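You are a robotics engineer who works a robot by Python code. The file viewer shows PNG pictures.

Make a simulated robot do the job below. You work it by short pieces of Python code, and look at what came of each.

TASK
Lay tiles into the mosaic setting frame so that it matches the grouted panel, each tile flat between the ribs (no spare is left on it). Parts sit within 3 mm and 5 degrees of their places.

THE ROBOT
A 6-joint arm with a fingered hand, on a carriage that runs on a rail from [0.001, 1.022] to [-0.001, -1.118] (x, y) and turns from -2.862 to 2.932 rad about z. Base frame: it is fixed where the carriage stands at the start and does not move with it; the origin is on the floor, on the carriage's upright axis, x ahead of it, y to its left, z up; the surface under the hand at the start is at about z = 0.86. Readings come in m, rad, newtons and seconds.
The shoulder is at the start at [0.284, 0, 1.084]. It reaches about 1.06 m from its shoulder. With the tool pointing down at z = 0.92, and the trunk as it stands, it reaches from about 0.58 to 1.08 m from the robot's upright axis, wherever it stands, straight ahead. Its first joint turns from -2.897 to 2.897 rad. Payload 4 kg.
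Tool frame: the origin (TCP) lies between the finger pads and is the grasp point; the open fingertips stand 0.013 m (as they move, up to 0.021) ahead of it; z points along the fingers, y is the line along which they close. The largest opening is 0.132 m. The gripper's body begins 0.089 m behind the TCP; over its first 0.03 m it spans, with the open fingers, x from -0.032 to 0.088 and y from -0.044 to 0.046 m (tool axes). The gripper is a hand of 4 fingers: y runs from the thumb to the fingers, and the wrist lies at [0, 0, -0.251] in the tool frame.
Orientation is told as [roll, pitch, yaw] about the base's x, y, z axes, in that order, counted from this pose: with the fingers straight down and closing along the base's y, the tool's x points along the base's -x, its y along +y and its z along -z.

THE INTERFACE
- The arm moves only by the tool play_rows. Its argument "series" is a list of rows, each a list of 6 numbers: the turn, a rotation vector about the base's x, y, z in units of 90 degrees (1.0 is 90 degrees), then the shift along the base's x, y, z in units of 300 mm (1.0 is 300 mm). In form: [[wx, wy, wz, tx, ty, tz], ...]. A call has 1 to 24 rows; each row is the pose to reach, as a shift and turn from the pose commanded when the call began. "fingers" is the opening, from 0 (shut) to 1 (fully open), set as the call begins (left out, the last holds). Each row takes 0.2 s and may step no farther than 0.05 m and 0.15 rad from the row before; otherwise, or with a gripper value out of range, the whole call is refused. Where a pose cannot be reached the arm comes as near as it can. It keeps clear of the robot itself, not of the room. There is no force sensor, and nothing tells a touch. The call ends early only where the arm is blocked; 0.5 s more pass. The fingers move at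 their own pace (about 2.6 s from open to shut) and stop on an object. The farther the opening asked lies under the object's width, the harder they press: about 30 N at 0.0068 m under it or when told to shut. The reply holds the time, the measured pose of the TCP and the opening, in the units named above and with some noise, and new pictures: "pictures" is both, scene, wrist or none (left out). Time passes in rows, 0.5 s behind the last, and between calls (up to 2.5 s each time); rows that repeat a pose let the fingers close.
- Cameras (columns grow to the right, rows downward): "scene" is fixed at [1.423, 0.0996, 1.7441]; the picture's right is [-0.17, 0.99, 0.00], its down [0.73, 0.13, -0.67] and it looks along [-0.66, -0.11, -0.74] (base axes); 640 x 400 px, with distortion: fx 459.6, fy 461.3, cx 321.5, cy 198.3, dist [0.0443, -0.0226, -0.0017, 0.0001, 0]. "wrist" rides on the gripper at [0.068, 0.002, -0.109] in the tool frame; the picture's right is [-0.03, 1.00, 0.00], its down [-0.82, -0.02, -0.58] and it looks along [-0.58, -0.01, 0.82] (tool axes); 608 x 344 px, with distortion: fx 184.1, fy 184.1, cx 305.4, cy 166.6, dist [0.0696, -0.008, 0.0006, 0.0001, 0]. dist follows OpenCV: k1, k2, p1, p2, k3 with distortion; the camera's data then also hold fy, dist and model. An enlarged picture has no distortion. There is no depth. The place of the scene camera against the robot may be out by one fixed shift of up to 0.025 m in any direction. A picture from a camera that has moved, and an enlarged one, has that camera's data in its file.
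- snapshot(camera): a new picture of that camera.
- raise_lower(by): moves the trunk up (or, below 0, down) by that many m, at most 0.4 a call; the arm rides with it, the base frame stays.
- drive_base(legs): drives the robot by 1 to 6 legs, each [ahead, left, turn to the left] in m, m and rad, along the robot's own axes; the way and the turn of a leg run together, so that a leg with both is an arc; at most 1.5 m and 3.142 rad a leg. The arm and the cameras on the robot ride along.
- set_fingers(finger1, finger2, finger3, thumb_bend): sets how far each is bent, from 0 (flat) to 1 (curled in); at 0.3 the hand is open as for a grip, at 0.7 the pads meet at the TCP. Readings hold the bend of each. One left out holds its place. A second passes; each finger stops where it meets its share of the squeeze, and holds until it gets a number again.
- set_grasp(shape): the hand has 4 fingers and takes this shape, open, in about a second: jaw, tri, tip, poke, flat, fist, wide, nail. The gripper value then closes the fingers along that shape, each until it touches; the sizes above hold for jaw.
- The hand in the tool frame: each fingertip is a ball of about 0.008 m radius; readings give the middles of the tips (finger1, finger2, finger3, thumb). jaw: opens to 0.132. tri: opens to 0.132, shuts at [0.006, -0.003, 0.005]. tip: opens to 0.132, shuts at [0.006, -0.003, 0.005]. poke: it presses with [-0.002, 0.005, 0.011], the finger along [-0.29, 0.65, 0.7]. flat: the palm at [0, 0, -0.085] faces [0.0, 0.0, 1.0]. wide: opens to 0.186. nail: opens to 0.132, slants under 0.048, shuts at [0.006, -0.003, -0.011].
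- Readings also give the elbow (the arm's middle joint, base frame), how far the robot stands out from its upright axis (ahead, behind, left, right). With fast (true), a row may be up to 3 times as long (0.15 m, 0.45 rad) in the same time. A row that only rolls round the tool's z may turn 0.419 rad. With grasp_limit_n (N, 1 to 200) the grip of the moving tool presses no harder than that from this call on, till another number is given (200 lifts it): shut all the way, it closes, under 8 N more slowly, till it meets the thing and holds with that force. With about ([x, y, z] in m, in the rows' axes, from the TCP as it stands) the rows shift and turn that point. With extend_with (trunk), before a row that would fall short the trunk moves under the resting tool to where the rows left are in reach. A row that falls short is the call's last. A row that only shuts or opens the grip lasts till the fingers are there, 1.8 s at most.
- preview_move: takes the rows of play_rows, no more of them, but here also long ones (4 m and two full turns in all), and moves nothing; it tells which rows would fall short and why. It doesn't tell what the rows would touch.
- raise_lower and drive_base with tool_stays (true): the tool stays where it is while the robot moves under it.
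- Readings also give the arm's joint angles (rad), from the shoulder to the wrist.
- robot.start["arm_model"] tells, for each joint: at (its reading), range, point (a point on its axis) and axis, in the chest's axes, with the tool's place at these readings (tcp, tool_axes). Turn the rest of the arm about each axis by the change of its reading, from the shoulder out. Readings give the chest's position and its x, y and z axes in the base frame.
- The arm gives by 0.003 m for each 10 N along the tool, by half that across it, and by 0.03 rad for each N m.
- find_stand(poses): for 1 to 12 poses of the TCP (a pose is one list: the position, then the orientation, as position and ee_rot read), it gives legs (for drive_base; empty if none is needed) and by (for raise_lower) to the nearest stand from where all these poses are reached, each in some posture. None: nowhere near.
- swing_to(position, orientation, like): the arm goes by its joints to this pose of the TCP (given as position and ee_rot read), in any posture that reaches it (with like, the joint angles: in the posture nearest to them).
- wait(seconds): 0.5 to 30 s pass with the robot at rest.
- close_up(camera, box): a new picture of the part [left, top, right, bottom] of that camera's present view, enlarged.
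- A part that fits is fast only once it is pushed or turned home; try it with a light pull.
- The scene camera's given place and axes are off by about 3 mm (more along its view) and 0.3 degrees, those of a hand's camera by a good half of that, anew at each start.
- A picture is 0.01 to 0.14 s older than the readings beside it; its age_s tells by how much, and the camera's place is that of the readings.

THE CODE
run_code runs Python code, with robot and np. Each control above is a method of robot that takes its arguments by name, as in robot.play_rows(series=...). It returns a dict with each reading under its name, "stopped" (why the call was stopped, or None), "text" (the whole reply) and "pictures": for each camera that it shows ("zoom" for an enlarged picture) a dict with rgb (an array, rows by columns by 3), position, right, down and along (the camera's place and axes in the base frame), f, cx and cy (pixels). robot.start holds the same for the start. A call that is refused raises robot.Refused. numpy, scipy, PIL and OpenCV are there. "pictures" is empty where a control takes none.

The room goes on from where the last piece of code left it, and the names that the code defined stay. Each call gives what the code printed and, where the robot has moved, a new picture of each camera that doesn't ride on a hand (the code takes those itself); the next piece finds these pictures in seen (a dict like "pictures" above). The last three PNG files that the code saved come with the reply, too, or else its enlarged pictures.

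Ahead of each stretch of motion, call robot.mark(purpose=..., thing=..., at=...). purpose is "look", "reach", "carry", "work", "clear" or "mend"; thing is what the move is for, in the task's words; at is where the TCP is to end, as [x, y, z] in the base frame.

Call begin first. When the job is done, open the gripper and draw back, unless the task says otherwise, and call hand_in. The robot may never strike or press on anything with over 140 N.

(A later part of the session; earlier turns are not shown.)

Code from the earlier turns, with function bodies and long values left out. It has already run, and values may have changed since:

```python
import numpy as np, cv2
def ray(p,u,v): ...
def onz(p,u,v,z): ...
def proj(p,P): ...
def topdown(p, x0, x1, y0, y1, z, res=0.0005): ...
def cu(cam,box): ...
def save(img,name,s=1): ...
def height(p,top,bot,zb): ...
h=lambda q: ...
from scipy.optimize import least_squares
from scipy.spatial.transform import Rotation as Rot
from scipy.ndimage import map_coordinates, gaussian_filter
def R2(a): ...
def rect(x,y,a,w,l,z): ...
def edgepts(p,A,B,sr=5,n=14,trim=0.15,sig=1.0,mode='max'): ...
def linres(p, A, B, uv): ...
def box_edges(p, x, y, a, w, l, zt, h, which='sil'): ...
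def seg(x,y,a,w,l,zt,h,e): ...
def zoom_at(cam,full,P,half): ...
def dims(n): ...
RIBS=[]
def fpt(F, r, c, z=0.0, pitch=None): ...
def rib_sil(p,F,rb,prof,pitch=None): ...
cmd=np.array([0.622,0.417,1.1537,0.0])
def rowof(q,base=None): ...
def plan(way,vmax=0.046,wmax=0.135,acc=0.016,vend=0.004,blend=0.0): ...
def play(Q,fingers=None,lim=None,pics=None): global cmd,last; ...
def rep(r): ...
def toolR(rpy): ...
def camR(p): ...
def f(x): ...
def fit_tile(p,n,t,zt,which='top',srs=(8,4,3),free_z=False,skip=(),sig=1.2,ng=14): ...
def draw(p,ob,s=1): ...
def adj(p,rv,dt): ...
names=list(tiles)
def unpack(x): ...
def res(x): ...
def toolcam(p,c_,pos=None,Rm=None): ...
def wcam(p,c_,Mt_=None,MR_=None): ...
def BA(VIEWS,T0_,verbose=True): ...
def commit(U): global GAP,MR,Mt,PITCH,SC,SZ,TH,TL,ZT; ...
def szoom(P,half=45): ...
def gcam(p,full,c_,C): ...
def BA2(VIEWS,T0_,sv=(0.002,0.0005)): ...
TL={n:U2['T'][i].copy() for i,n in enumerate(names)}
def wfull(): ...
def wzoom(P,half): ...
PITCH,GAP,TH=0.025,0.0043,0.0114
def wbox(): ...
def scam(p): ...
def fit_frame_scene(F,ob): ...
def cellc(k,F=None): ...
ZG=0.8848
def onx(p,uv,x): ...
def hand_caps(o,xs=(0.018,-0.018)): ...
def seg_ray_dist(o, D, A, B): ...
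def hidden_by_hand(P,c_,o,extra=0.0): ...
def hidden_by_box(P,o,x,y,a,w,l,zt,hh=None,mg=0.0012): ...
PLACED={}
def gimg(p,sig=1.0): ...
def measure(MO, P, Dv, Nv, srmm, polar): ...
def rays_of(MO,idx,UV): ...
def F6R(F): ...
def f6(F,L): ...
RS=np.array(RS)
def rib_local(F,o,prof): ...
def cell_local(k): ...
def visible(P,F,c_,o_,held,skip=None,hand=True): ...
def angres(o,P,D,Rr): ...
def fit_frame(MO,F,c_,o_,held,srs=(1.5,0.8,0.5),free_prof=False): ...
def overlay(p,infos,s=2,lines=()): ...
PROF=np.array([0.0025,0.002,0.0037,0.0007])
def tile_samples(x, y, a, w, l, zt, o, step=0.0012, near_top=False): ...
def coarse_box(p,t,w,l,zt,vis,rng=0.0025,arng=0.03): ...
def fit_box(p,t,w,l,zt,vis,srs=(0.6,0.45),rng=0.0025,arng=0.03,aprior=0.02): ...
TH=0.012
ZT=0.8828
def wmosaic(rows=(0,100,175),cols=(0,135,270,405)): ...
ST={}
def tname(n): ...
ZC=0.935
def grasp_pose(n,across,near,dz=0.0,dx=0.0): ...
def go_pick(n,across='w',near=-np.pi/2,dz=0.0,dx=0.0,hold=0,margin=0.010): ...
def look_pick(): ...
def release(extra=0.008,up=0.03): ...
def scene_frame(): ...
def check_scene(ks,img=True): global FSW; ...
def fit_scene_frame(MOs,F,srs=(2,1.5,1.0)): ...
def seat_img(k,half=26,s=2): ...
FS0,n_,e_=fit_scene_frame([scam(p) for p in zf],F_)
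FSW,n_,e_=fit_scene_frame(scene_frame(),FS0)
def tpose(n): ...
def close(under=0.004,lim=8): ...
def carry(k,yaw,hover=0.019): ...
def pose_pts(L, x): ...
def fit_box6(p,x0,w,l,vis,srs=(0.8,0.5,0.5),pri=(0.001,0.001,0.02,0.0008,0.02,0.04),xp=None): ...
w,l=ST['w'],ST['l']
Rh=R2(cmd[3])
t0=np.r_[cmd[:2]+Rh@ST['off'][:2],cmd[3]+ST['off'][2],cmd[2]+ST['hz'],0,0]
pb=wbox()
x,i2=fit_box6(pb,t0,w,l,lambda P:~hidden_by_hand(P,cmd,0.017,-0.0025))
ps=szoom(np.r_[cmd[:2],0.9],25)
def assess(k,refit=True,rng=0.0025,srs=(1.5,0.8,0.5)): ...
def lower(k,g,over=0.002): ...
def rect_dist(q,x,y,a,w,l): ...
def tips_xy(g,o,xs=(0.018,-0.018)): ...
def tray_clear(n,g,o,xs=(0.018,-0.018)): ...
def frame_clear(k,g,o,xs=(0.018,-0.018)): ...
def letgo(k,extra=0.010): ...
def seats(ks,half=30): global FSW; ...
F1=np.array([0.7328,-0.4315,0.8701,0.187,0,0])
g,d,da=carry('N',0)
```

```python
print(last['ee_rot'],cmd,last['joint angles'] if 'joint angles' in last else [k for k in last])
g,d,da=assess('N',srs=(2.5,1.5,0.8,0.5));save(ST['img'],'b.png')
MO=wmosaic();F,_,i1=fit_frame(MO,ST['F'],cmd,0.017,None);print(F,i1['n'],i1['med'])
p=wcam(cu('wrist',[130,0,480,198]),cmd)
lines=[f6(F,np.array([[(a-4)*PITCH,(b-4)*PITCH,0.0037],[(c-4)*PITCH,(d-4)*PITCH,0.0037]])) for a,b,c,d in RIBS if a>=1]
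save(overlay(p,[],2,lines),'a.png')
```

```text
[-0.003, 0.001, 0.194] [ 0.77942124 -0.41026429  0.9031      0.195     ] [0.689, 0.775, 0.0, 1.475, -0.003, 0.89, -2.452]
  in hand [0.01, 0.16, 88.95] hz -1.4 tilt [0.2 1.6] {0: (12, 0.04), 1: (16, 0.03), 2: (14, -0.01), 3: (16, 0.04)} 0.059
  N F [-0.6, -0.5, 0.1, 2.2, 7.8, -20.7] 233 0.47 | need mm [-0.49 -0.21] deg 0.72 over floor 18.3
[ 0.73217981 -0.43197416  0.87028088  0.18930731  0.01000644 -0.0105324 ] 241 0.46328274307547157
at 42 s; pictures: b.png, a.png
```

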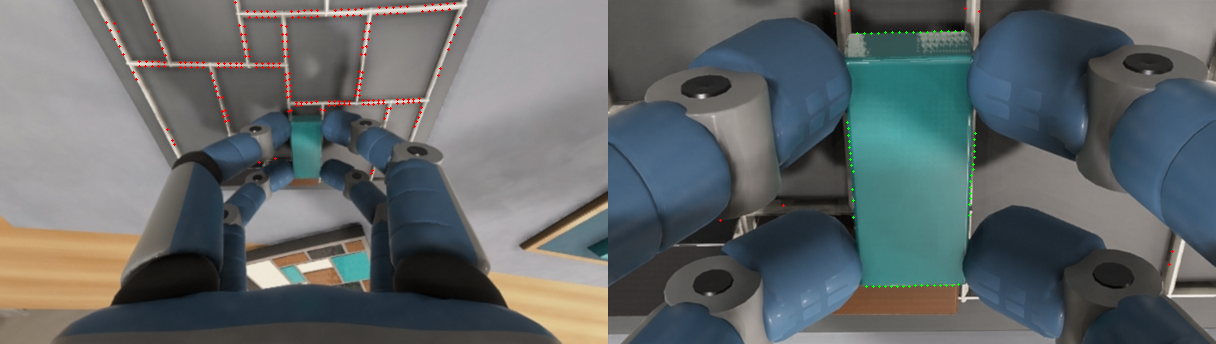

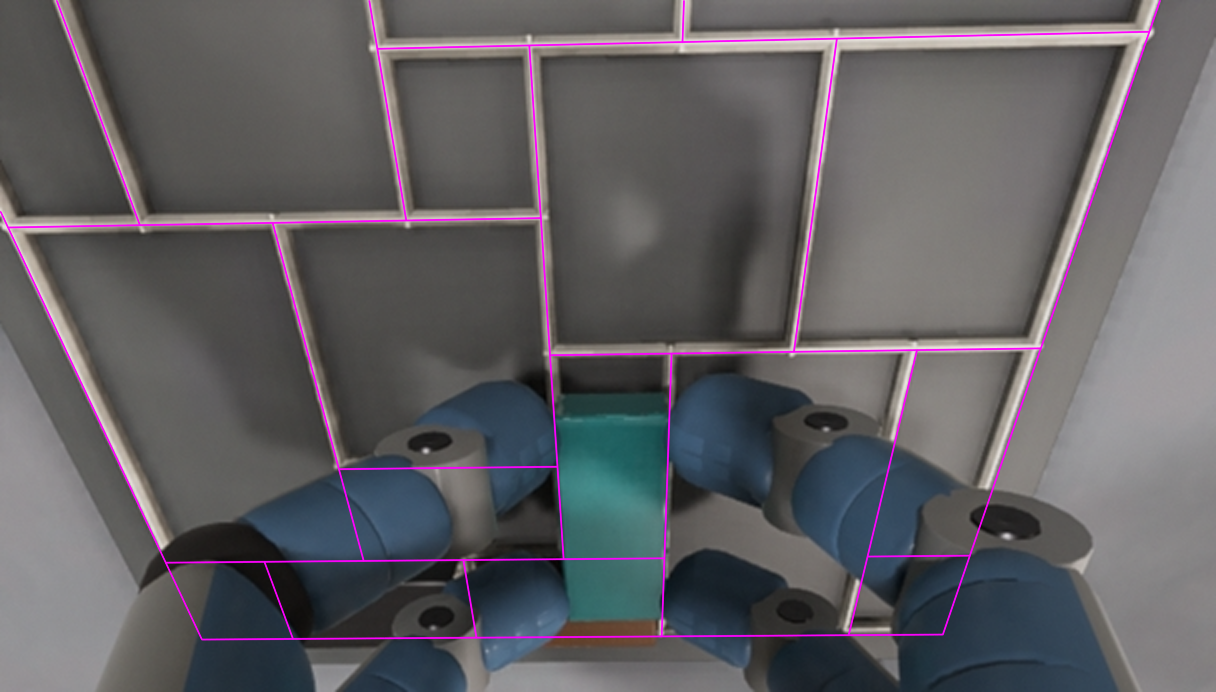

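```python
def fit_frame(MO,F,c_,o_,held,srs=(1.5,0.8,0.5),tp=0.0007,dbg=False):
    o=MO[0]['position'];F=F.copy();F00=F.copy()
    for sr in srs:
        L,D,N=rib_local(F,o,PROF);Rm=F6R(F);P=f6(F,L);m=visible(P,F,c_,o_,held)
        idx,UV,Gs=measure(MO,P[m],D[m]@Rm.T,N[m]@Rm.T,sr,True);ok=(idx>=0)&(Gs>8);sel=np.where(m)[0][ok];Rr=rays_of(MO,idx[ok],UV[ok])
        def f(x):
            r=angres(o,f6(x,L[sel]),D[sel]@F6R(x).T,Rr)/0.0008
            return np.r_[r,(x[:3]-F00[:3])/0.001,(x[3]-F00[3])/0.01]
        def rho(x):
            r=f(x);return np.r_[np.sign(r)*np.sqrt(2*(np.sqrt(1+r*r)-1)),x[4:6]/tp]
        s=least_squares(rho,F,x_scale=1e-3);F=s.x
    rs=f(F)[:len(sel)]*0.8
    if dbg:
        sg=np.sign((np.cross(P[sel]-o,D[sel]@Rm.T)*(N[sel]@Rm.T)).sum(1));mm=rs*sg*np.linalg.norm(P[sel]-o,axis=1)
        RS2=np.r_[RS,RS][sel];side=sel>=len(RS)
        for ax in(0,1):
            for v in range(-4,5):
                out=[]
                for sd in(0,1):
                    q=(RS2[:,2+ax]==0)&(RS2[:,ax]==v)&(side==sd)
                    if q.any(): out.append((sd,int(q.sum()),round(float(np.median(mm[q])),2)))
                if out:print('rc'[ax],v+4,out)
    return F,PROF,dict(n=len(sel),med=np.median(np.abs(rs)),rays=Rr,res=rs)
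held=[cmd[0],cmd[1],cmd[3]+np.pi/2,0.021,0.046,cmd[2]-0.0015]
for tp in(0.0002,0.0007):
    F,_,i1=fit_frame(MO,F1,cmd,0.017,held,tp=tp,dbg=True);print(((F-F1)*1000).round(2),i1['n'],i1['med'],f6(F,cell_local('N')[0]))
save(overlay(MO[1],[i1],2),'a.png');save(overlay(MO[6],[i1],2),'b.png')
```

```text
r 3 [(0, 25, 0.06), (1, 25, -0.03)]
r 4 [(0, 20, -0.11), (1, 20, -0.02)]
r 5 [(0, 16, -0.42), (1, 20, -0.06)]
r 7 [(0, 1, -0.03), (1, 1, -0.12)]
c 0 [(1, 18, -0.04)]
c 1 [(1, 6, -0.1)]
c 2 [(0, 2, -0.54), (1, 8, -0.09)]
c 3 [(0, 6, -0.39), (1, 6, -0.08)]
c 4 [(0, 11, -0.08), (1, 11, 0.05)]
c 5 [(0, 1, 0.12)]
c 6 [(0, 10, 0.01), (1, 10, -0.41)]
c 7 [(0, 5, -0.1), (1, 4, -0.55)]
c 8 [(0, 14, -0.11)]
[-0.68 -0.45  1.36  0.65 -0.09 -0.04] 240 0.5009297455937228 [ 0.77890796 -0.41034387  0.87146373]
r 3 [(0, 25, 0.04), (1, 25, 0.0)]
r 4 [(0, 20, -0.1), (1, 20, -0.03)]
r 5 [(0, 16, -0.33), (1, 20, -0.15)]
r 7 [(0, 1, 0.07), (1, 1, -0.22)]
c 0 [(1, 11, -0.07)]
c 1 [(1, 5, -0.15)]
c 2 [(0, 8, -0.5), (1, 8, -0.15)]
c 3 [(0, 6, -0.34), (1, 6, -0.13)]
c 4 [(0, 11, -0.05), (1, 11, 0.04)]
c 5 [(0, 1, 0.09)]
c 6 [(0, 10, -0.08), (1, 10, -0.31)]
c 7 [(0, 5, -0.22), (1, 4, -0.43)]
[-0.67 -0.46  1.08  0.78 -1.39 -0.73] 224 0.5609762158068771 [ 0.7789173  -0.41034108  0.87118042]
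at 42 s; pictures: a.png, b.png
```

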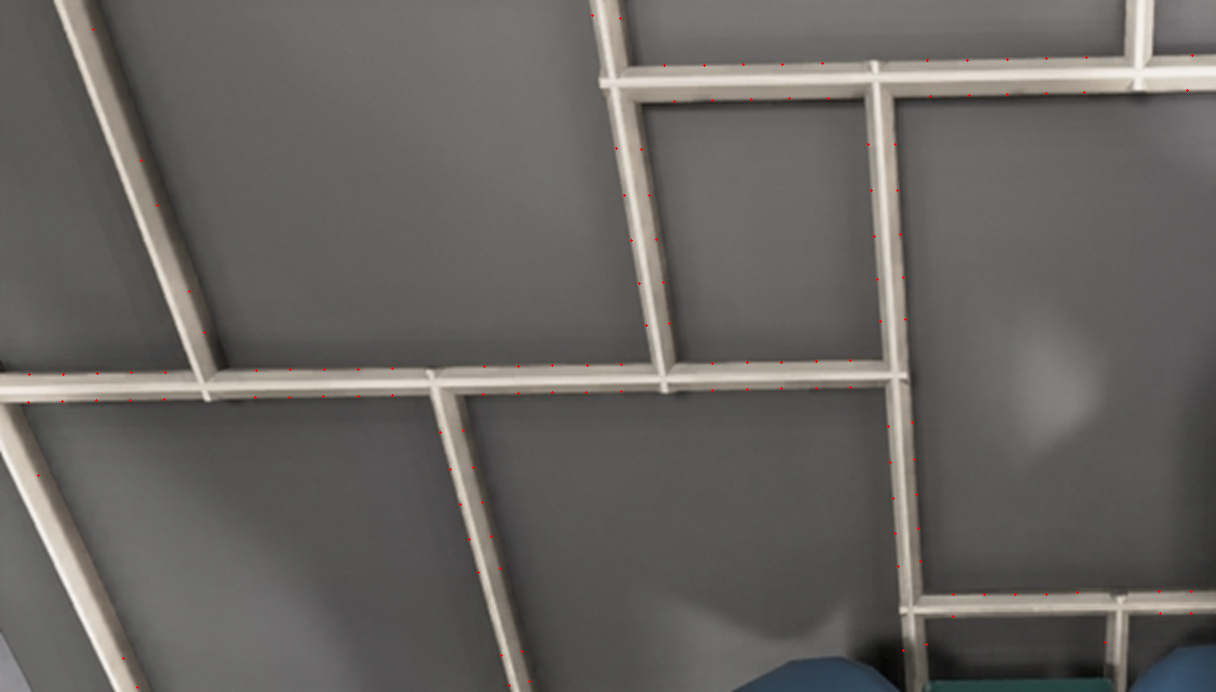

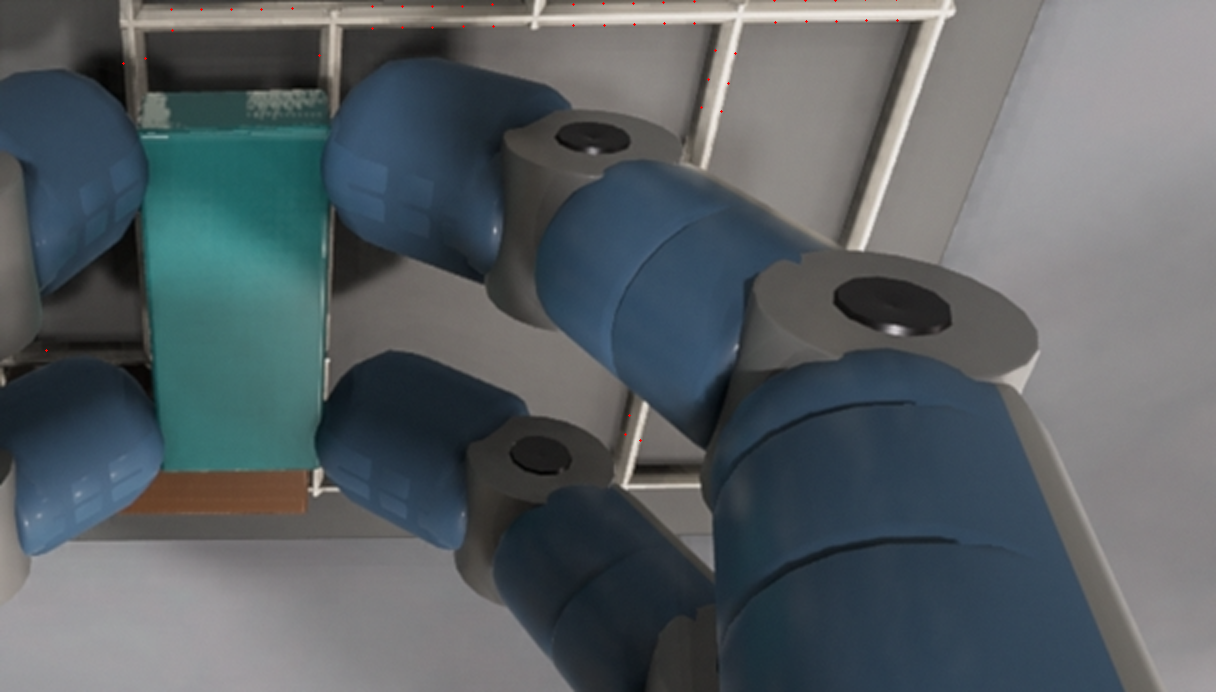

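```python
def fit_frame(MO,F,c_,o_,held,srs=(1.5,0.8,0.5),tp=0.0008):
    o=MO[0]['position'];F=F.copy();F00=F.copy()
    for sr in srs:
        L,D,N=rib_local(F,o,PROF);Rm=F6R(F);P=f6(F,L);ang=np.abs(((o-P)*(N@Rm.T)).sum(1))/(o[2]-F[2])
        m=visible(P,F,c_,o_,held)&((L[:,2]>0.001)|(ang<0.13))
        idx,UV,Gs=measure(MO,P[m],D[m]@Rm.T,N[m]@Rm.T,sr,True);ok=(idx>=0)&(Gs>8);sel=np.where(m)[0][ok];Rr=rays_of(MO,idx[ok],UV[ok])
        def f(x):
            r=angres(o,f6(x,L[sel]),D[sel]@F6R(x).T,Rr)/0.0008
            return np.r_[r,(x[:3]-F00[:3])/0.001,(x[3]-F00[3])/0.01]
        def rho(x):
            r=f(x);return np.r_[np.sign(r)*np.sqrt(2*(np.sqrt(1+r*r)-1)),x[4:6]/tp]
        s=least_squares(rho,F,x_scale=1e-3);F=s.x
    rs=f(F)[:len(sel)]*0.8
    return F,PROF,dict(n=len(sel),med=np.median(np.abs(rs)),rays=Rr,res=rs)
ST['hz']=-0.0017;ST['off'][2]=np.radians(89.5);ST['off'][1]=0.0004
g,d,da=assess('N',refit=False);g2,d,da=lower('N',g,0.0022);save(ST['img'],'a.png')
```

```text
N F [-0.6, -0.5, -0.3, 2.1, 1.9, 0.1] 202 0.31 | need mm [-0.43 -0.45] deg 0.16 over floor 19.6
  low open 0.0179 tips z [4.5, 5.5, 4.8, 4.7] err [ 0.6 -0.1  0.5]
  N F [-0.4, 0.1, -0.8, 5.7, 2.0, -0.0] 186 0.4 | need mm [0.13 0.76] deg 0.2 over floor 2.7
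at 43 s; pictures: scene, a.png
```

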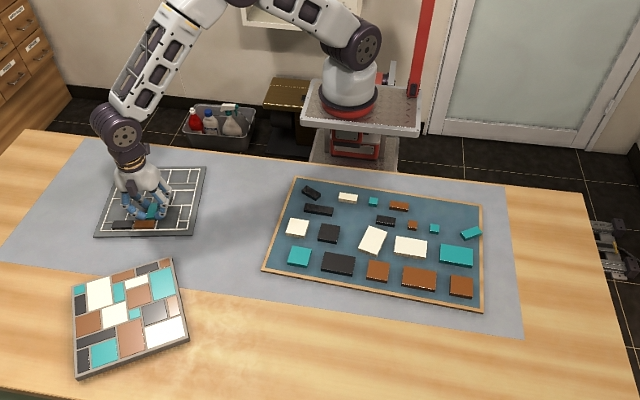

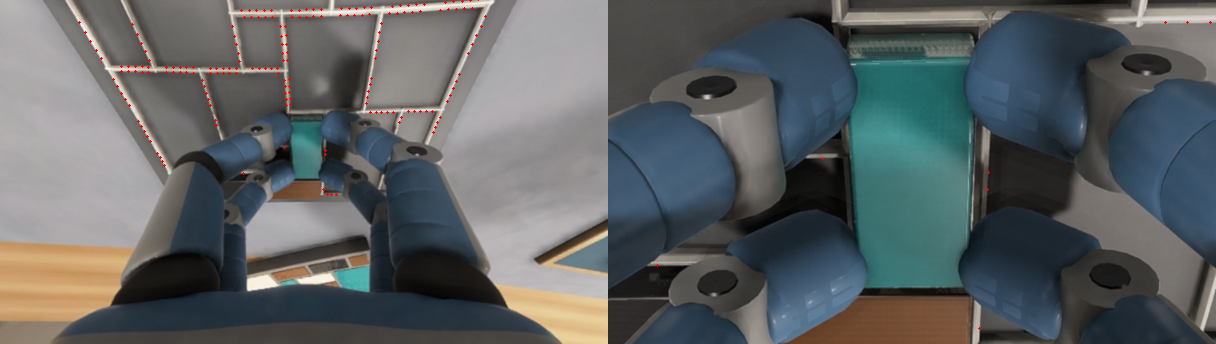

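```python
def inhand(rng=0.0015,arng=0.03,apri=0.03,save_=True):
    w,l,o_=ST['w'],ST['l'],ST['o'];Rh=R2(cmd[3]);t0=np.r_[cmd[:2]+Rh@ST['off'][:2],cmd[3]+ST['off'][2]];zt=cmd[2]+ST['hz']
    pb=wzoom(np.r_[t0[:2],zt-0.004],max(72,max(w,l)*1000*1.65))
    vis=lambda P:~hidden_by_hand(P,cmd,o_,-0.002)
    tc_=coarse_box(pb,t0,w,l,zt,vis,rng,arng);acw=abs(np.sin(ST['off'][2]))>0.7
    tl=(0.03,0.03) if ST.get('tip') else ((0.008,0.02) if acw else (0.02,0.008))
    x,i2=fit_box6(pb,np.r_[tc_,zt,0,0],w,l,vis,pri=(0.001,0.001,apri,0.0006,*tl),xp=np.r_[tc_[:2],t0[2],zt,0,0])
    B=pose_pts(np.array([[0,0,-TH]]),x)[0][0];ST['hz']=B[2]+TH-cmd[2];ST['off']=np.r_[Rh.T@(B[:2]-cmd[:2]),x[2]-cmd[3]]
    print('  in hand',(ST['off']*[1000,1000,57.3]).round(2).tolist(),'hz',round(ST['hz']*1000,1),'tilt',np.degrees(x[4:]).round(1),i2['per'],i2['med'])
    return pb,i2
def close(under=0.004,lim=8):
    r=play([cmd],fingers=(ST['wid']-under)/0.132,lim=lim);ST['o']=ST['wid']-under;ST['off'][1]=0.0003
    print('  closed',r['opening'],np.round(np.array(r['fingertips'])*1000,1).tolist())
    pb,i2=inhand(0.002,0.03);ST['imgc']=overlay(pb,[i2],1);ST['offc']=ST['off'].copy();ST['hzc']=ST['hz']
def assess(k,refit=True,trust=1.0):
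    infos=[]
    if refit: pb,i2=inhand(0.0014,0.02,0.006);infos=[i2]
    w,l,o_=ST['w'],ST['l'],ST['o'];Rh=R2(cmd[3]);tt=np.r_[cmd[:2]+Rh@ST['off'][:2],cmd[3]+ST['off'][2]];zt=cmd[2]+ST['hz']
    if not refit: pb=wzoom(np.r_[tt[:2],zt-0.004],max(72,max(w,l)*1000*1.65))
    F,_,i1=fit_frame(wmosaic(),F1,cmd,o_,[*tt,w,l,zt]);FL.append((k,refit,cmd.copy(),F.copy()))
    C=f6(F,cell_local(k)[0]);C0=f6(F1,cell_local(k)[0]);ST['F']=F
    da=(F[3]-tt[2]+np.pi/4)%(np.pi/2)-np.pi/4;d=C[:2]-tt[:2];gapz=zt-TH-C[2]
    print(' ',k,'cell vs nominal',((C-C0)*1000).round(1),'F',((F-F1)[3:]*1000).round(1).tolist(),i1['n'],round(i1['med'],2),'| need mm',(d*1000).round(2),'deg',round(np.degrees(da),2),'over floor',round(gapz*1000,1))
    a=overlay(wcam(robot.snapshot(camera='wrist')['pictures']['wrist'],cmd),[i1],1);b=overlay(pb,[i1]+infos,1);ST['img']=np.hstack([a[:344],b[:344]])
    C=C0+trust*(C-C0);yaw=cmd[3]+da;xy=C[:2]-R2(yaw)@ST['off'][:2]
    return np.array([xy[0],xy[1],C[2]+TH-ST['hz'],yaw]),d,da
FL=[]
def carry(k,yaw,hover=0.017):
    C=f6(F1,cell_local(k)[0]);yaw=F1[3]+yaw-(ST['off'][2]-np.round(ST['off'][2]/(np.pi/2))*np.pi/2)
    xy=C[:2]-R2(yaw)@ST['off'][:2];zp=C[2]+TH-ST['hz'];g=np.array([xy[0],xy[1],zp+hover,yaw])
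    robot.mark(purpose='carry',thing=tname(ST['n']),at=[float(xy[0]),float(xy[1]),float(zp+0.002)])
    up=cmd.copy();up[2]=ZC;ov=g.copy();ov[2]=ZC
    r=play(plan([up,ov,g],blend=0.022,acc=0.013,vend=0.003));print('  hover open',r['opening'],'err',((np.array(r['position'])-cmd[:3])*1000).round(1))
    return assess(k,trust=0.5)
F1=np.array([0.7326,-0.4316,0.8700,0.189,0,0])
print(tray_clear('k12c',grasp_pose('k12c','w',-np.pi/2),0.031))
letgo('N');go_pick('k12c');save(seats('NT'),'a.png')
assert abs(ST['off'][0])<0.002 and abs(ST['off'][1])<0.002
close();g,d,da=carry('P',0);save(ST['img'],'b.png');print(frame_clear('P',g,0.017),frame_clear('P',g,0.031));save(ST['imgc'],'c.png')
```

```text
(np.float64(6.3), 'w23a')
pick k12c open 0.0308 off [ 0.19  0.2  89.86] {0: (37, -0.29), 1: (16, -0.01), 2: (18, -0.38), 3: (0, 0.0)} tips z [5.0, 4.0, 4.9, 5.4]
frame moved [ 0.02 -0.   -0.03] 373
  closed 0.0193 [[18.3, 15.9, 4.8], [-17.8, 16.4, 4.5], [-17.9, -15.8, 3.7], [18.0, -15.4, 4.8]]
  in hand [0.39, -0.41, 89.65] hz -2.1 tilt [-0.1 -0.7] {0: (8, -0.2), 1: (15, 0.03), 2: (18, -0.16), 3: (15, 0.04)} 0.027
  hover open 0.0194 err [-0.8 -0.1 -1. ]
  in hand [0.6, -0.39, 87.61] hz -2.2 tilt [0.  3.3] {0: (17, -0.05), 1: (16, 0.01), 2: (15, -0.13), 3: (11, 0.01)} 0.056
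  P cell vs nominal [ 0.1 -0.2  0.3] F [-0.4, -2.4, -0.3] 225 0.22 | need mm [-0.14 -0.28] deg 2.02 over floor 16.6
(np.float64(47.5), 'N') (np.float64(40.5), 'N')
at 54 s; pictures: scene, a.png, b.png, c.png
```

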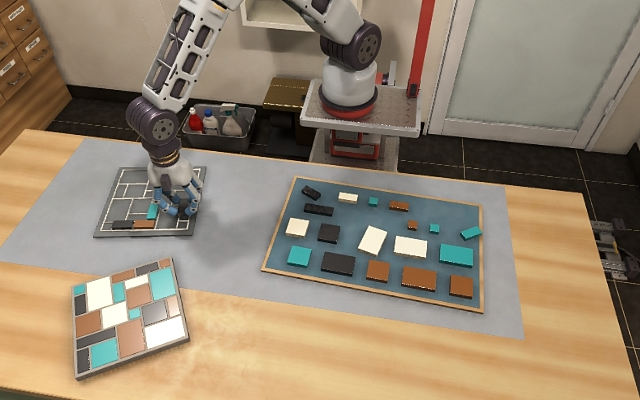

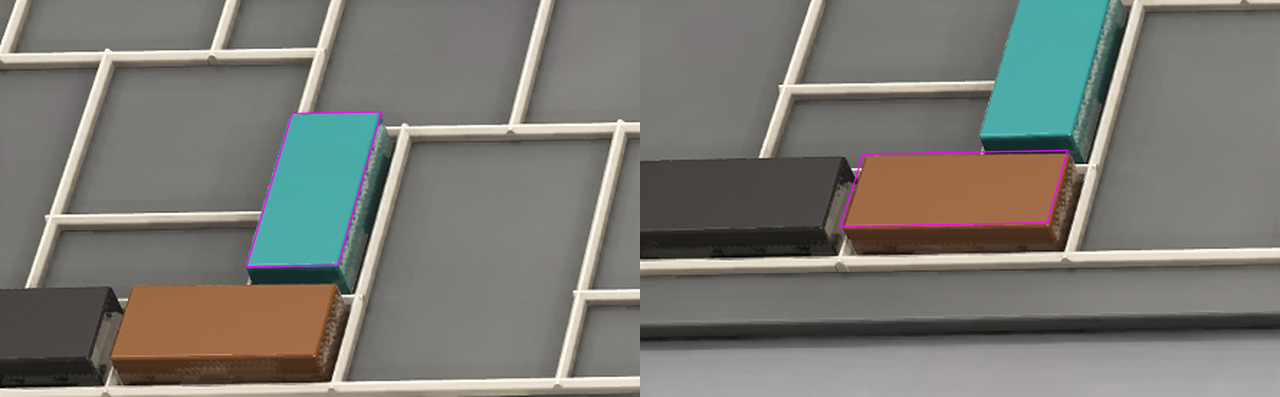

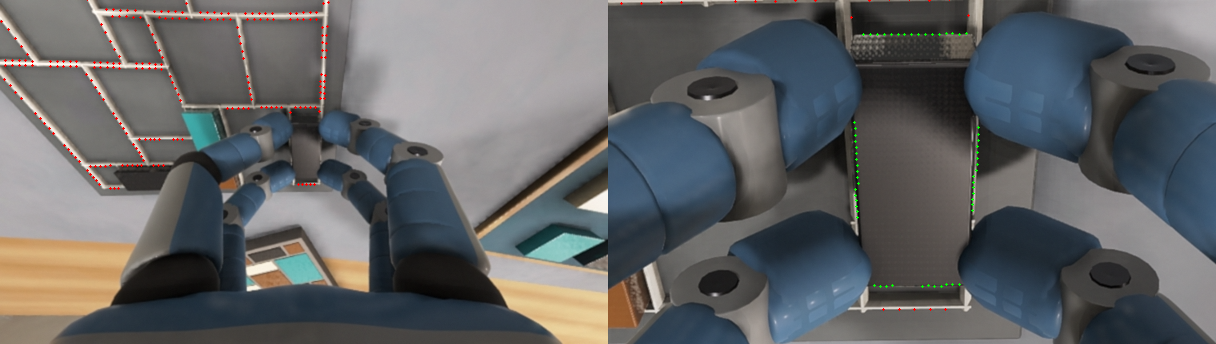

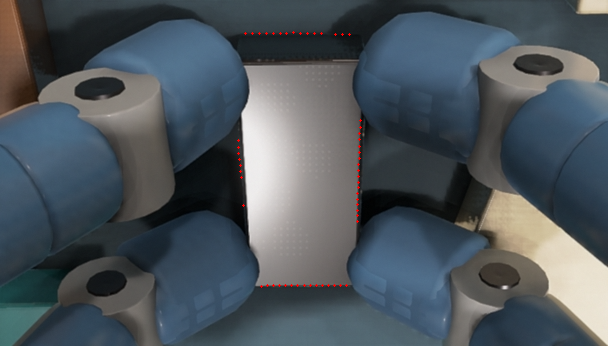

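```python
def scene_tile(n,t=None):
    t=TL[n] if t is None else t;p=szoom(np.r_[t[:2],ZT],45)
    x,ob,e=fit_tile(p,n,t,ZT-0.0005,'all',srs=(6,4,2.5));return x[:3],e
def remeasure(ns=None,thr=0.0006):
    for n in ns or [m for m in names if m not in PLACED.values() and m!=ST.get('n')]:
        x,e=scene_tile(n);d=(x-TL[n])*[1000,1000,57.3]
        if np.abs(d).max()>0.6: print('  moved',n,d.round(2),round(e,2));
        if np.abs(d[:2]).max()>0.8 or abs(d[2])>1.0: TL[n]=x
remeasure()
p=wbox();w,l=ST['w'],ST['l'];lines=[]
for off in (ST['offc'],):
    t=np.r_[cmd[:2]+R2(cmd[3])@off[:2],cmd[3]+off[2]];lines+=[rect(*t,w,l,cmd[2]+ST['hzc']-0.0004),rect(*t,w,l,cmd[2]+ST['hzc']-TH+0.0004)[1:3]]
save(overlay(p,[],2,lines),'a.png');save(p['rgb'],'b.png',2)
```

```text
moved t12b [ 1.32  0.74 -1.09] 0.77
at 54 s; pictures: a.png, b.png
```

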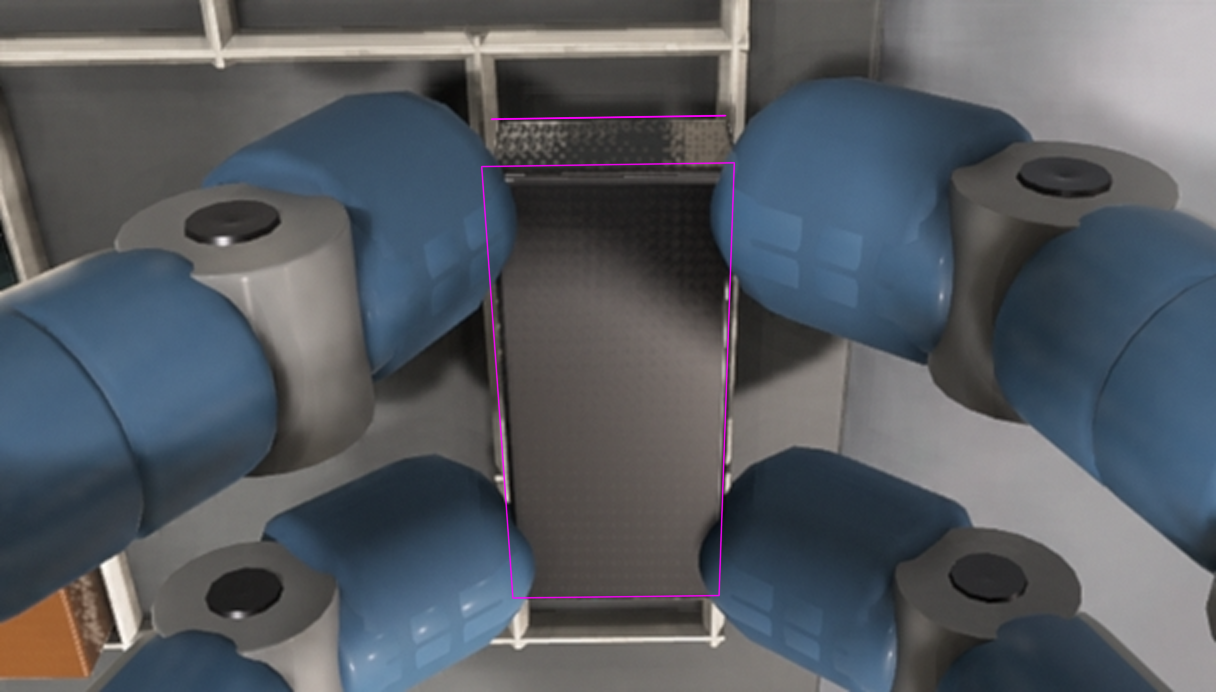

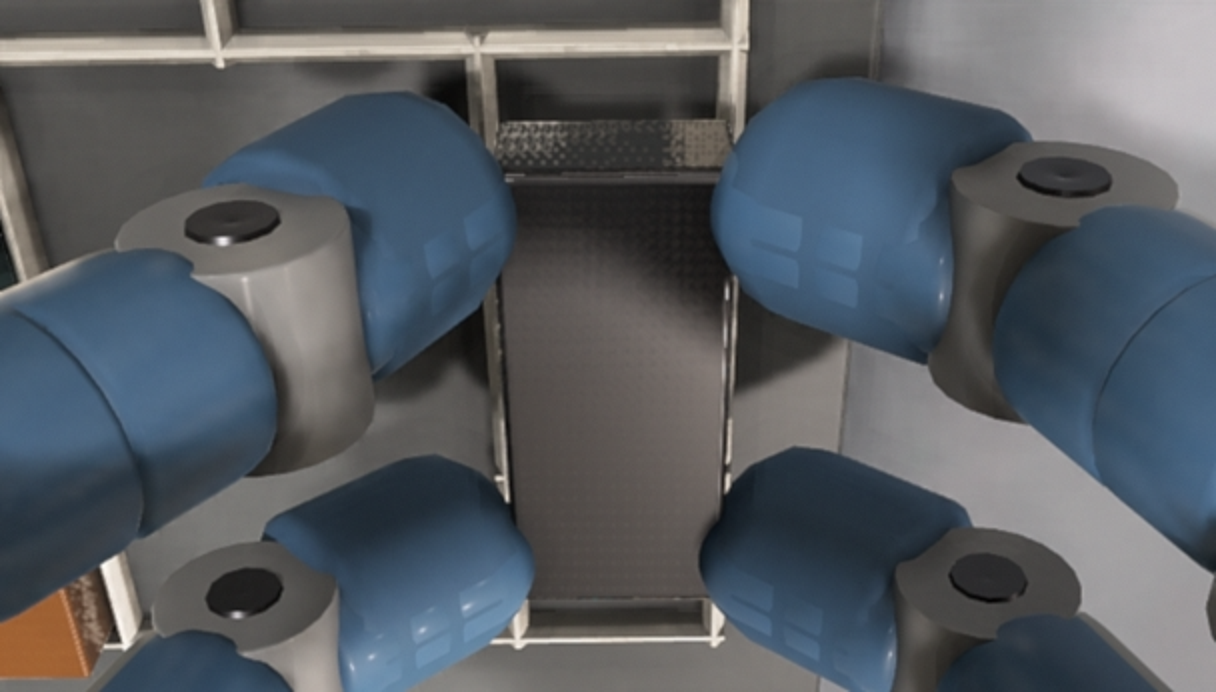

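```python
def finger_gauge(p,o_,xs=(0.018,-0.018)):
    q=toolcam(p,cmd);hsv=cv2.cvtColor(cv2.GaussianBlur(p['rgb'],(0,0),0.7),cv2.COLOR_RGB2HSV_FULL).astype(np.float32)
    m=((hsv[...,0]*360/256>197)&(hsv[...,0]*360/256<225)&(hsv[...,1]>70)).astype(np.float32);out=[]
    for x in xs:
        X,Y=np.meshgrid(np.arange(x-0.003,x+0.0031,0.0005),np.arange(o_/2-0.005,o_/2+0.005,0.00005),indexing='ij');ys=[]
        for s_ in(-1,1):
            uv=proj(q,np.stack([X,Y*s_,np.full_like(X,0.002)],-1));v=map_coordinates(m,[uv[...,1],uv[...,0]],order=1)
            run=np.cumprod((v>0.5)[:,::-1],axis=1).sum(1);e=o_/2+0.005-run*0.00005;ys.append(s_*np.sort(e)[:4].mean())
        out.append(ys)
    return np.array(out)
fg=finger_gauge(p,0.017);print(fg*1000,fg.mean(1)*1000,np.diff(fg,axis=1).ravel()*1000)
def use_gauge(pb):
    fg=finger_gauge(pb,ST['o']);c=fg.mean(1);gp=np.diff(fg,axis=1).ravel();base=np.round(ST['off'][2]/(np.pi/2))*np.pi/2
    ya=-(c[0]-c[1])/0.036;ok=np.all(np.abs(gp-ST['o'])<0.0025) and abs(gp[0]-gp[1])<0.0015
    print('  gauge y',round(c.mean()*1000,2),'turn',round(np.degrees(ya),2),'gaps',(gp*1000).round(1),ok,'| edges',round(ST['off'][1]*1000,2),round(np.degrees(ST['off'][2]-base),2))
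    if ok: ST['off'][1]=0.5*ST['off'][1]+0.5*c.mean();ST['off'][2]=0.5*ST['off'][2]+0.5*(base+ya)
def assess(k,hover=True,trust=1.0):
    w,l,o_=ST['w'],ST['l'],ST['o'];Rh=R2(cmd[3]);zt=cmd[2]+ST['hz']
    pb=wzoom(np.r_[cmd[:2]+Rh@ST['off'][:2],zt-0.004],max(72,max(w,l)*1000*1.65))
    if hover and not ST.get('tip'): use_gauge(pb)
    tt=np.r_[cmd[:2]+Rh@ST['off'][:2],cmd[3]+ST['off'][2]]
    F,_,i1=fit_frame(wmosaic(),F1,cmd,o_,[*tt,w,l,zt]);FL.append((k,hover,cmd.copy(),F.copy()))
    C=f6(F,cell_local(k)[0]);C0=f6(F1,cell_local(k)[0]);ST['F']=F
    da=(F[3]-tt[2]+np.pi/4)%(np.pi/2)-np.pi/4;d=C[:2]-tt[:2];gapz=zt-TH-C[2]
    print(' ',k,'cell vs nominal',((C-C0)*1000).round(1),'F',((F-F1)[3:]*1000).round(1).tolist(),i1['n'],round(i1['med'],2),'| need mm',(d*1000).round(2),'deg',round(np.degrees(da),2),'over floor',round(gapz*1000,1))
    P,_,_,_=tile_samples(*tt,w,l,zt,pb['position'],step=0.002);P=P[~hidden_by_hand(P,cmd,o_,-0.003)];D=P-pb['position']
    a=overlay(wcam(robot.snapshot(camera='wrist')['pictures']['wrist'],cmd),[i1],1);b=overlay(pb,[i1,dict(rays=D/np.linalg.norm(D,axis=1)[:,None])],1);ST['img']=np.hstack([a[:344],b[:344]])
    C=C0+trust*(C-C0);yaw=cmd[3]+da;xy=C[:2]-R2(yaw)@ST['off'][:2]
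    return np.array([xy[0],xy[1],C[2]+TH-ST['hz'],yaw]),d,da
def lower(k,g,over=0.002):
    g=g.copy();g[2]+=over;mid=g.copy();mid[2]=cmd[2]-0.003
    r=play(plan([mid,g],acc=0.005,vend=0.002))
    print('  low open',r['opening'],'tips z',[round(t[2]*1000,1) for t in r['fingertips']],'err',((np.array(r['position'])-cmd[:3])*1000).round(1))
    return assess(k,hover=False)
ST['off']=ST['offc'].copy();ST['hz']=ST['hzc']
g,d,da=assess('P',trust=0.5);save(ST['img'],'a.png')
```

```text
[[-8.1375  8.1625]
 [-8.6     8.0875]] [ 0.0125  -0.25625] [16.3    16.6875]
  gauge y -0.16 turn -0.54 gaps [16.2 16.6] True | edges -0.41 -0.35
  P cell vs nominal [ 0.1 -0.2  0.3] F [-0.4, -2.4, -0.3] 225 0.22 | need mm [ 0.08 -0.34] deg 0.07 over floor 16.7
at 54 s; pictures: a.png
```

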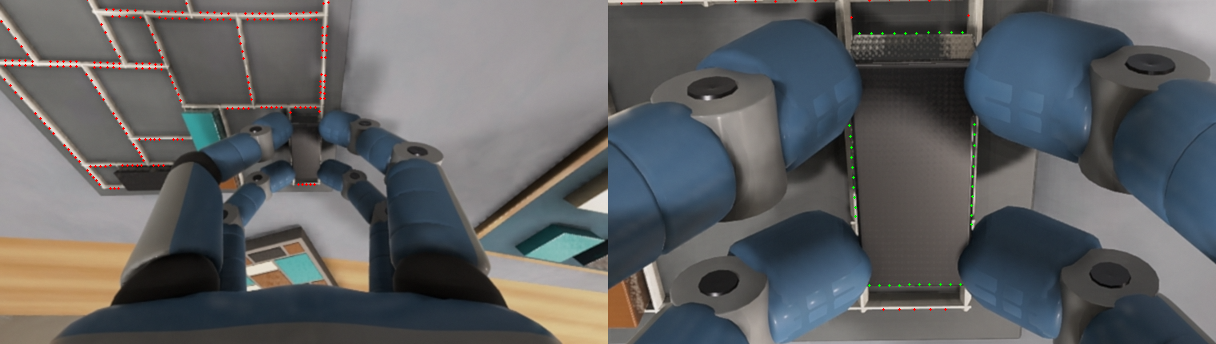

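```python
def setin(k,g,over=0.002,tol=0.0009):
    g2,d,da=lower(k,g,over)
    if np.abs(R2(F1[3]).T@d).max()>tol or abs(da)>0.02:
        g3=cmd.copy();g3[:2]+=0.8*d;g3[3]+=0.8*da;g3[2]-=0.0003;play([g3]);g2,d,da=assess(k,hover=False)
    return d
def fetch(n,k,yaw,across='w',near=-np.pi/2,dz=0.0,dx=0.0,show='',margin=0.010):
    w,l=dims(n);cl=tray_clear(n,grasp_pose(n,across,near,dz,dx),(w if across=='w' else l)+margin);print('tray clearance',cl);assert cl[0]>8.5
    go_pick(n,across,near,dz,dx,margin=margin)
    if show: save(seats(show),'a.png')
    assert abs(ST['off'][0]+(-dx))<0.002 and abs(ST['off'][1])<0.002
    close();g,d,da=carry(k,yaw);save(np.hstack([ST['imgc'][:344],ST['img']]),'b.png');print('frame clearance',frame_clear(k,g,ST['o']),frame_clear(k,g,ST['wid']+0.01))
    return g
for n in('k13','k12a','b12a','w23a'): print(n,tray_clear(n,grasp_pose(n,'w',-np.pi/2 if n!='w23a' else 0),dims(n)[0]+0.01))
d=setin('P',g);assert np.abs(d).max()<0.0011
letgo('P');g=fetch('k13','E',-np.pi/2,show='P')
```

```text
k13 (np.float64(7.9), 'k12a')
k12a (np.float64(10.2), 'k13')
b12a (np.float64(18.9), 'k12c')
w23a (np.float64(12.1), 'w23b')
  low open 0.0194 tips z [4.8, 4.5, 5.7, 4.8] err [-1.3  0.7 -0.5]
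  P cell vs nominal [ 0.  -0.4  0.4] F [1.1, -2.4, 0.2] 208 0.27 | need mm [-0.02 -0.25] deg 0.08 over floor 1.8
tray clearance (np.float64(7.9), 'k12a')
Traceback (most recent call last):
  File "code44", line 16, in <module>
    letgo('P');g=fetch('k13','E',-np.pi/2,show='P')
                 ~~~~~^^^^^^^^^^^^^^^^^^^^^^^^^^^^^
  File "code44", line 8, in fetch
    w,l=dims(n);cl=tray_clear(n,grasp_pose(n,across,near,dz,dx),(w if across=='w' else l)+margin);print('tray clearance',cl);assert cl[0]>8.5
                                                                                                                                    ^^^^^^^^^
AssertionError
at 57 s; pictures: scene, 386_zoom.png, 387_zoom.png, 388_zoom.png
```

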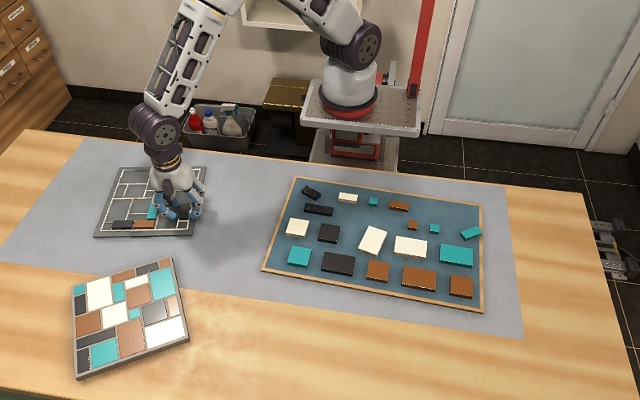

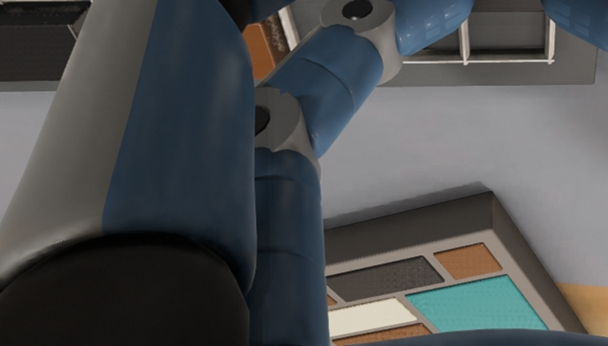

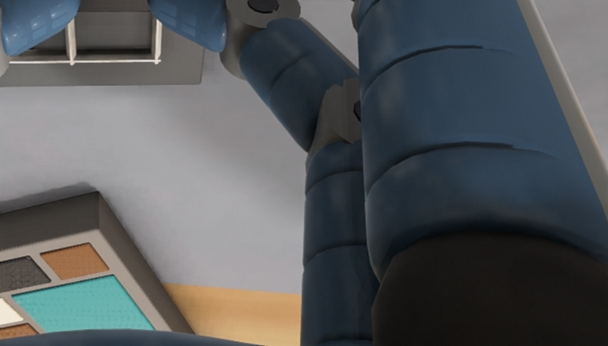

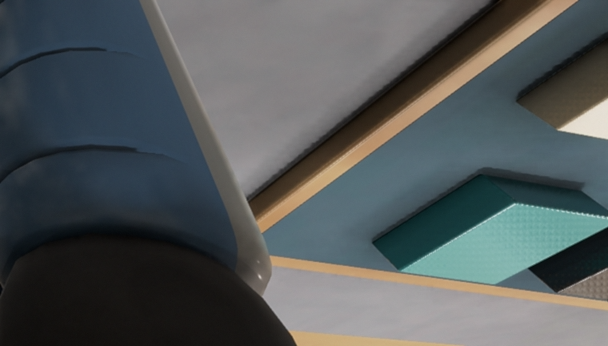

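```python
for dx in(-0.006,-0.003,0,0.003,0.006): print(dx,tray_clear('k13',grasp_pose('k13','w',-np.pi/2,0,dx),0.0275))
g=fetch('k13','E',-np.pi/2,show='P',margin=0.0065)
```

```text
-0.006 (np.float64(8.9), 'k12a')
-0.003 (np.float64(8.7), 'k12a')
0 (np.float64(9.5), 'k12a')
0.003 (np.float64(10.7), 'k12a')
0.006 (np.float64(12.0), 'k12a')
tray clearance (np.float64(9.5), 'k12a')
pick k13 open 0.0259 off [-0.4  -0.58 89.83] {0: (8, -0.37), 1: (16, -0.13), 2: (58, -0.21), 3: (10, -0.32)} tips z [4.9, 5.5, 5.1, 6.1]
frame moved [0.02 0.01 0.1 ] 349
  closed 0.0206 [[18.2, 16.3, 4.0], [-18.3, 15.7, 4.4], [-17.5, -15.9, 3.6], [18.4, -15.7, 3.5]]
  in hand [-0.12, 0.32, 90.0] hz -1.8 tilt [ 0.5 -2.3] {0: (16, -0.24), 1: (16, 0.04), 2: (9, -0.41), 3: (16, 0.07)} 0.04
  hover open 0.0206 err [-0.3  1.2  0.8]
  gauge y -0.25 turn 0.05 gaps [15.7 16.8] True | edges 0.32 -0.01
  E cell vs nominal [ 0.4  0.5 -0.5] F [1.4, -0.1, 2.7] 195 0.28 | need mm [0.66 0.52] deg 0.05 over floor 17.5
frame clearance (np.float64(47.8), 'P') (np.float64(40.8), 'P')
at 65 s; pictures: scene, a.png, b.png
```

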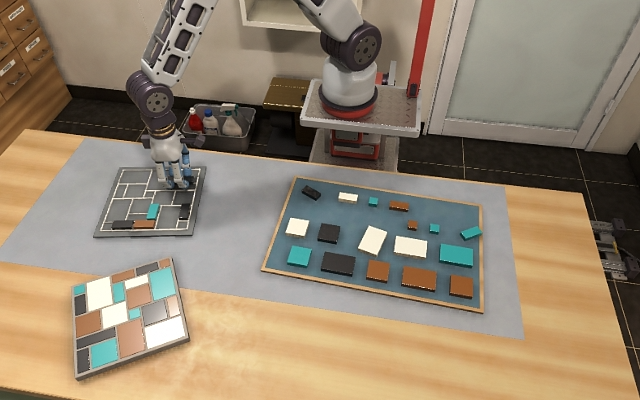

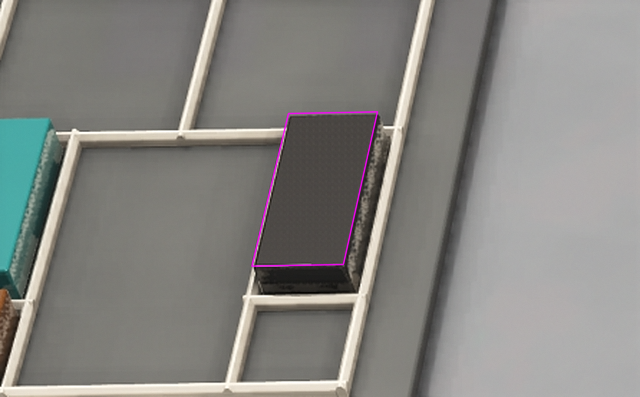

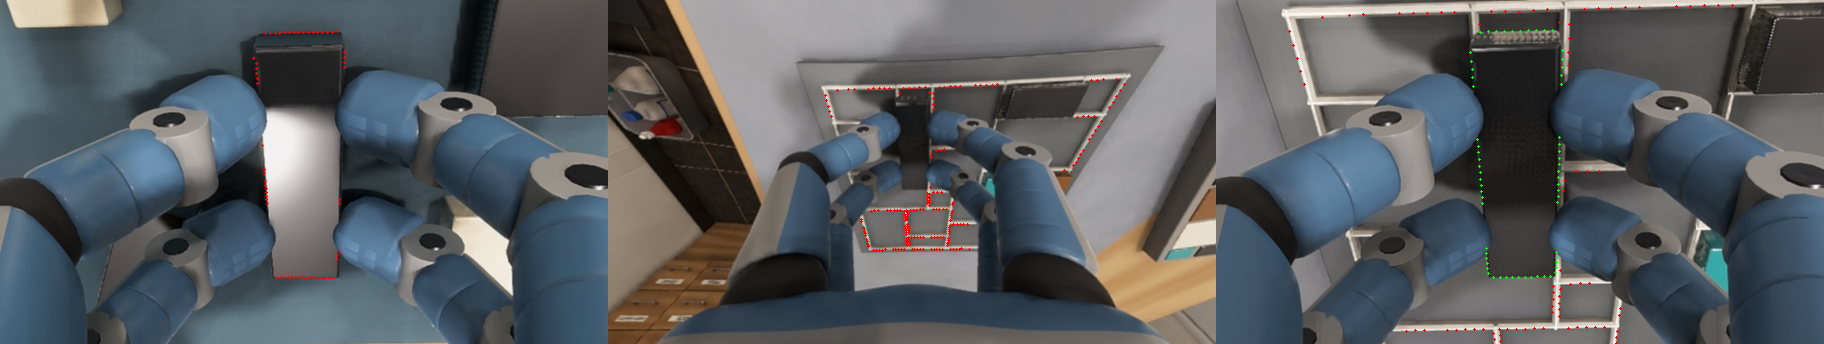

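```python
def inhand(rng=0.0015,arng=0.03,apri=0.03,tl=(0.003,0.003)):
    w,l,o_=ST['w'],ST['l'],ST['o'];Rh=R2(cmd[3]);t0=np.r_[cmd[:2]+Rh@ST['off'][:2],cmd[3]+ST['off'][2]];zt=cmd[2]+ST['hz']
    pb=wzoom(np.r_[t0[:2],zt-0.004],max(72,max(w,l)*1000*1.65))
    vis=lambda P:~hidden_by_hand(P,cmd,o_,-0.002)
    tc_=coarse_box(pb,t0,w,l,zt,vis,rng,arng)
    x,i2=fit_box6(pb,np.r_[tc_,zt,0,0],w,l,vis,pri=(0.001,0.001,apri,0.0006,*tl),xp=np.r_[tc_[:2],t0[2],zt,0,0])
    B=pose_pts(np.array([[0,0,-TH]]),x)[0][0];ST['hz']=B[2]+TH-cmd[2];ST['off']=np.r_[Rh.T@(B[:2]-cmd[:2]),x[2]-cmd[3]]
    print('  in hand',(ST['off']*[1000,1000,57.3]).round(2).tolist(),'hz',round(ST['hz']*1000,1),'tilt',np.degrees(x[4:]).round(1),i2['per'],i2['med'])
    return pb,i2
g[:2]+=R2(cmd[3])@np.array([0,ST['off'][1]+0.0002]);ST['off'][1]=-0.0002
d=setin('E',g);assert np.abs(d).max()<0.0011
letgo('E');remeasure(['k12a']);g=fetch('k12a','D',-np.pi,show='E',near=-2.0)
```

```text
low open 0.0206 tips z [4.0, 4.4, 3.6, 3.5] err [0.4 0.7 1.2]
  E cell vs nominal [-0.3  0.5 -1. ] F [3.0, 0.8, 2.9] 194 0.31 | need mm [-0.52  0.32] deg 0.09 over floor 2.8
  moved k12a [-0.57  0.2   0.64] 0.91
tray clearance (np.float64(44.8), 'w12')
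pick k12a open 0.0305 off [ 0.48 -1.8  90.93] {0: (10, 0.2), 1: (16, -0.11), 2: (8, 0.6), 3: (16, -0.19)} tips z [5.1, 5.3, 5.9, 5.3]
frame moved [0.01 0.02 0.15] 321
  closed 0.0214 [[17.6, 16.0, 4.2], [-17.7, 16.0, 4.8], [-18.3, -16.0, 3.9], [18.4, -16.3, 4.0]]
  in hand [0.96, -0.42, 90.47] hz -2.2 tilt [-0. -0.] {0: (12, -0.23), 1: (16, 0.04), 2: (17, -0.21), 3: (16, 0.06)} 0.029
  hover open 0.0211 err [-2.   0.1 -0.8]
  gauge y -0.31 turn 1.06 gaps [16.5 16.7] True | edges -0.42 0.47
  D cell vs nominal [ 1.  -0.1 -0.2] F [-4.6, 0.0, -1.1] 161 0.15 | need mm [ 1.01 -0.1 ] deg -0.56 over floor 17.2
frame clearance (np.float64(7.9), 'E') (np.float64(8.0), 'E')
at 74 s; pictures: scene, a.png, b.png
```

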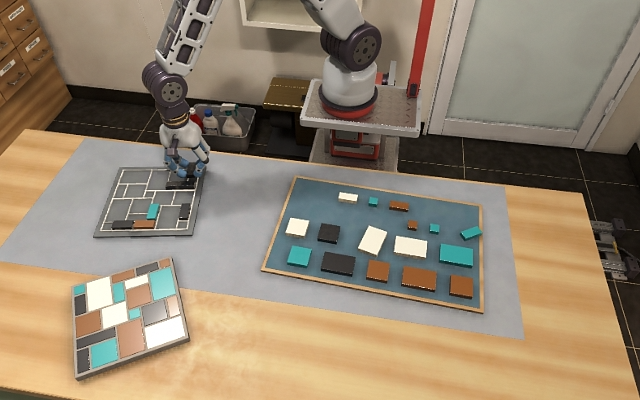

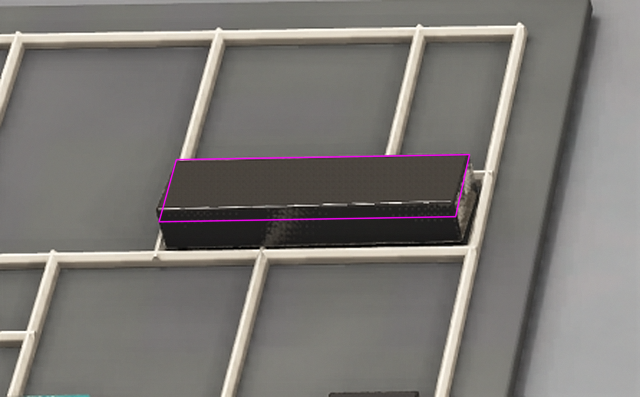

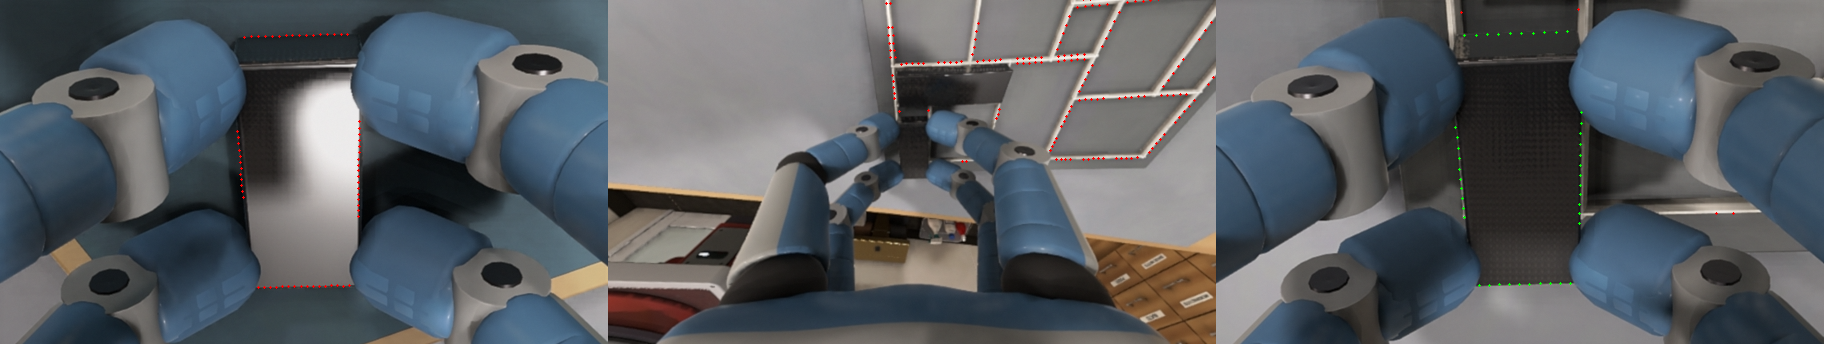

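```python
L,w,l=cell_local('E');C=f6(ST['F'],L)
p=wzoom(C+[0,0,0.008],75);lines=[rect(C[0],C[1],ST['F'][3],w,l,C[2]+TH-0.0004)]
save(overlay(p,[],2,lines),'a.png');save(p['rgb'],'b.png',2);save(seat_img('E',24),'c.png')
```

```text
at 74 s; pictures: a.png, b.png, c.png
```

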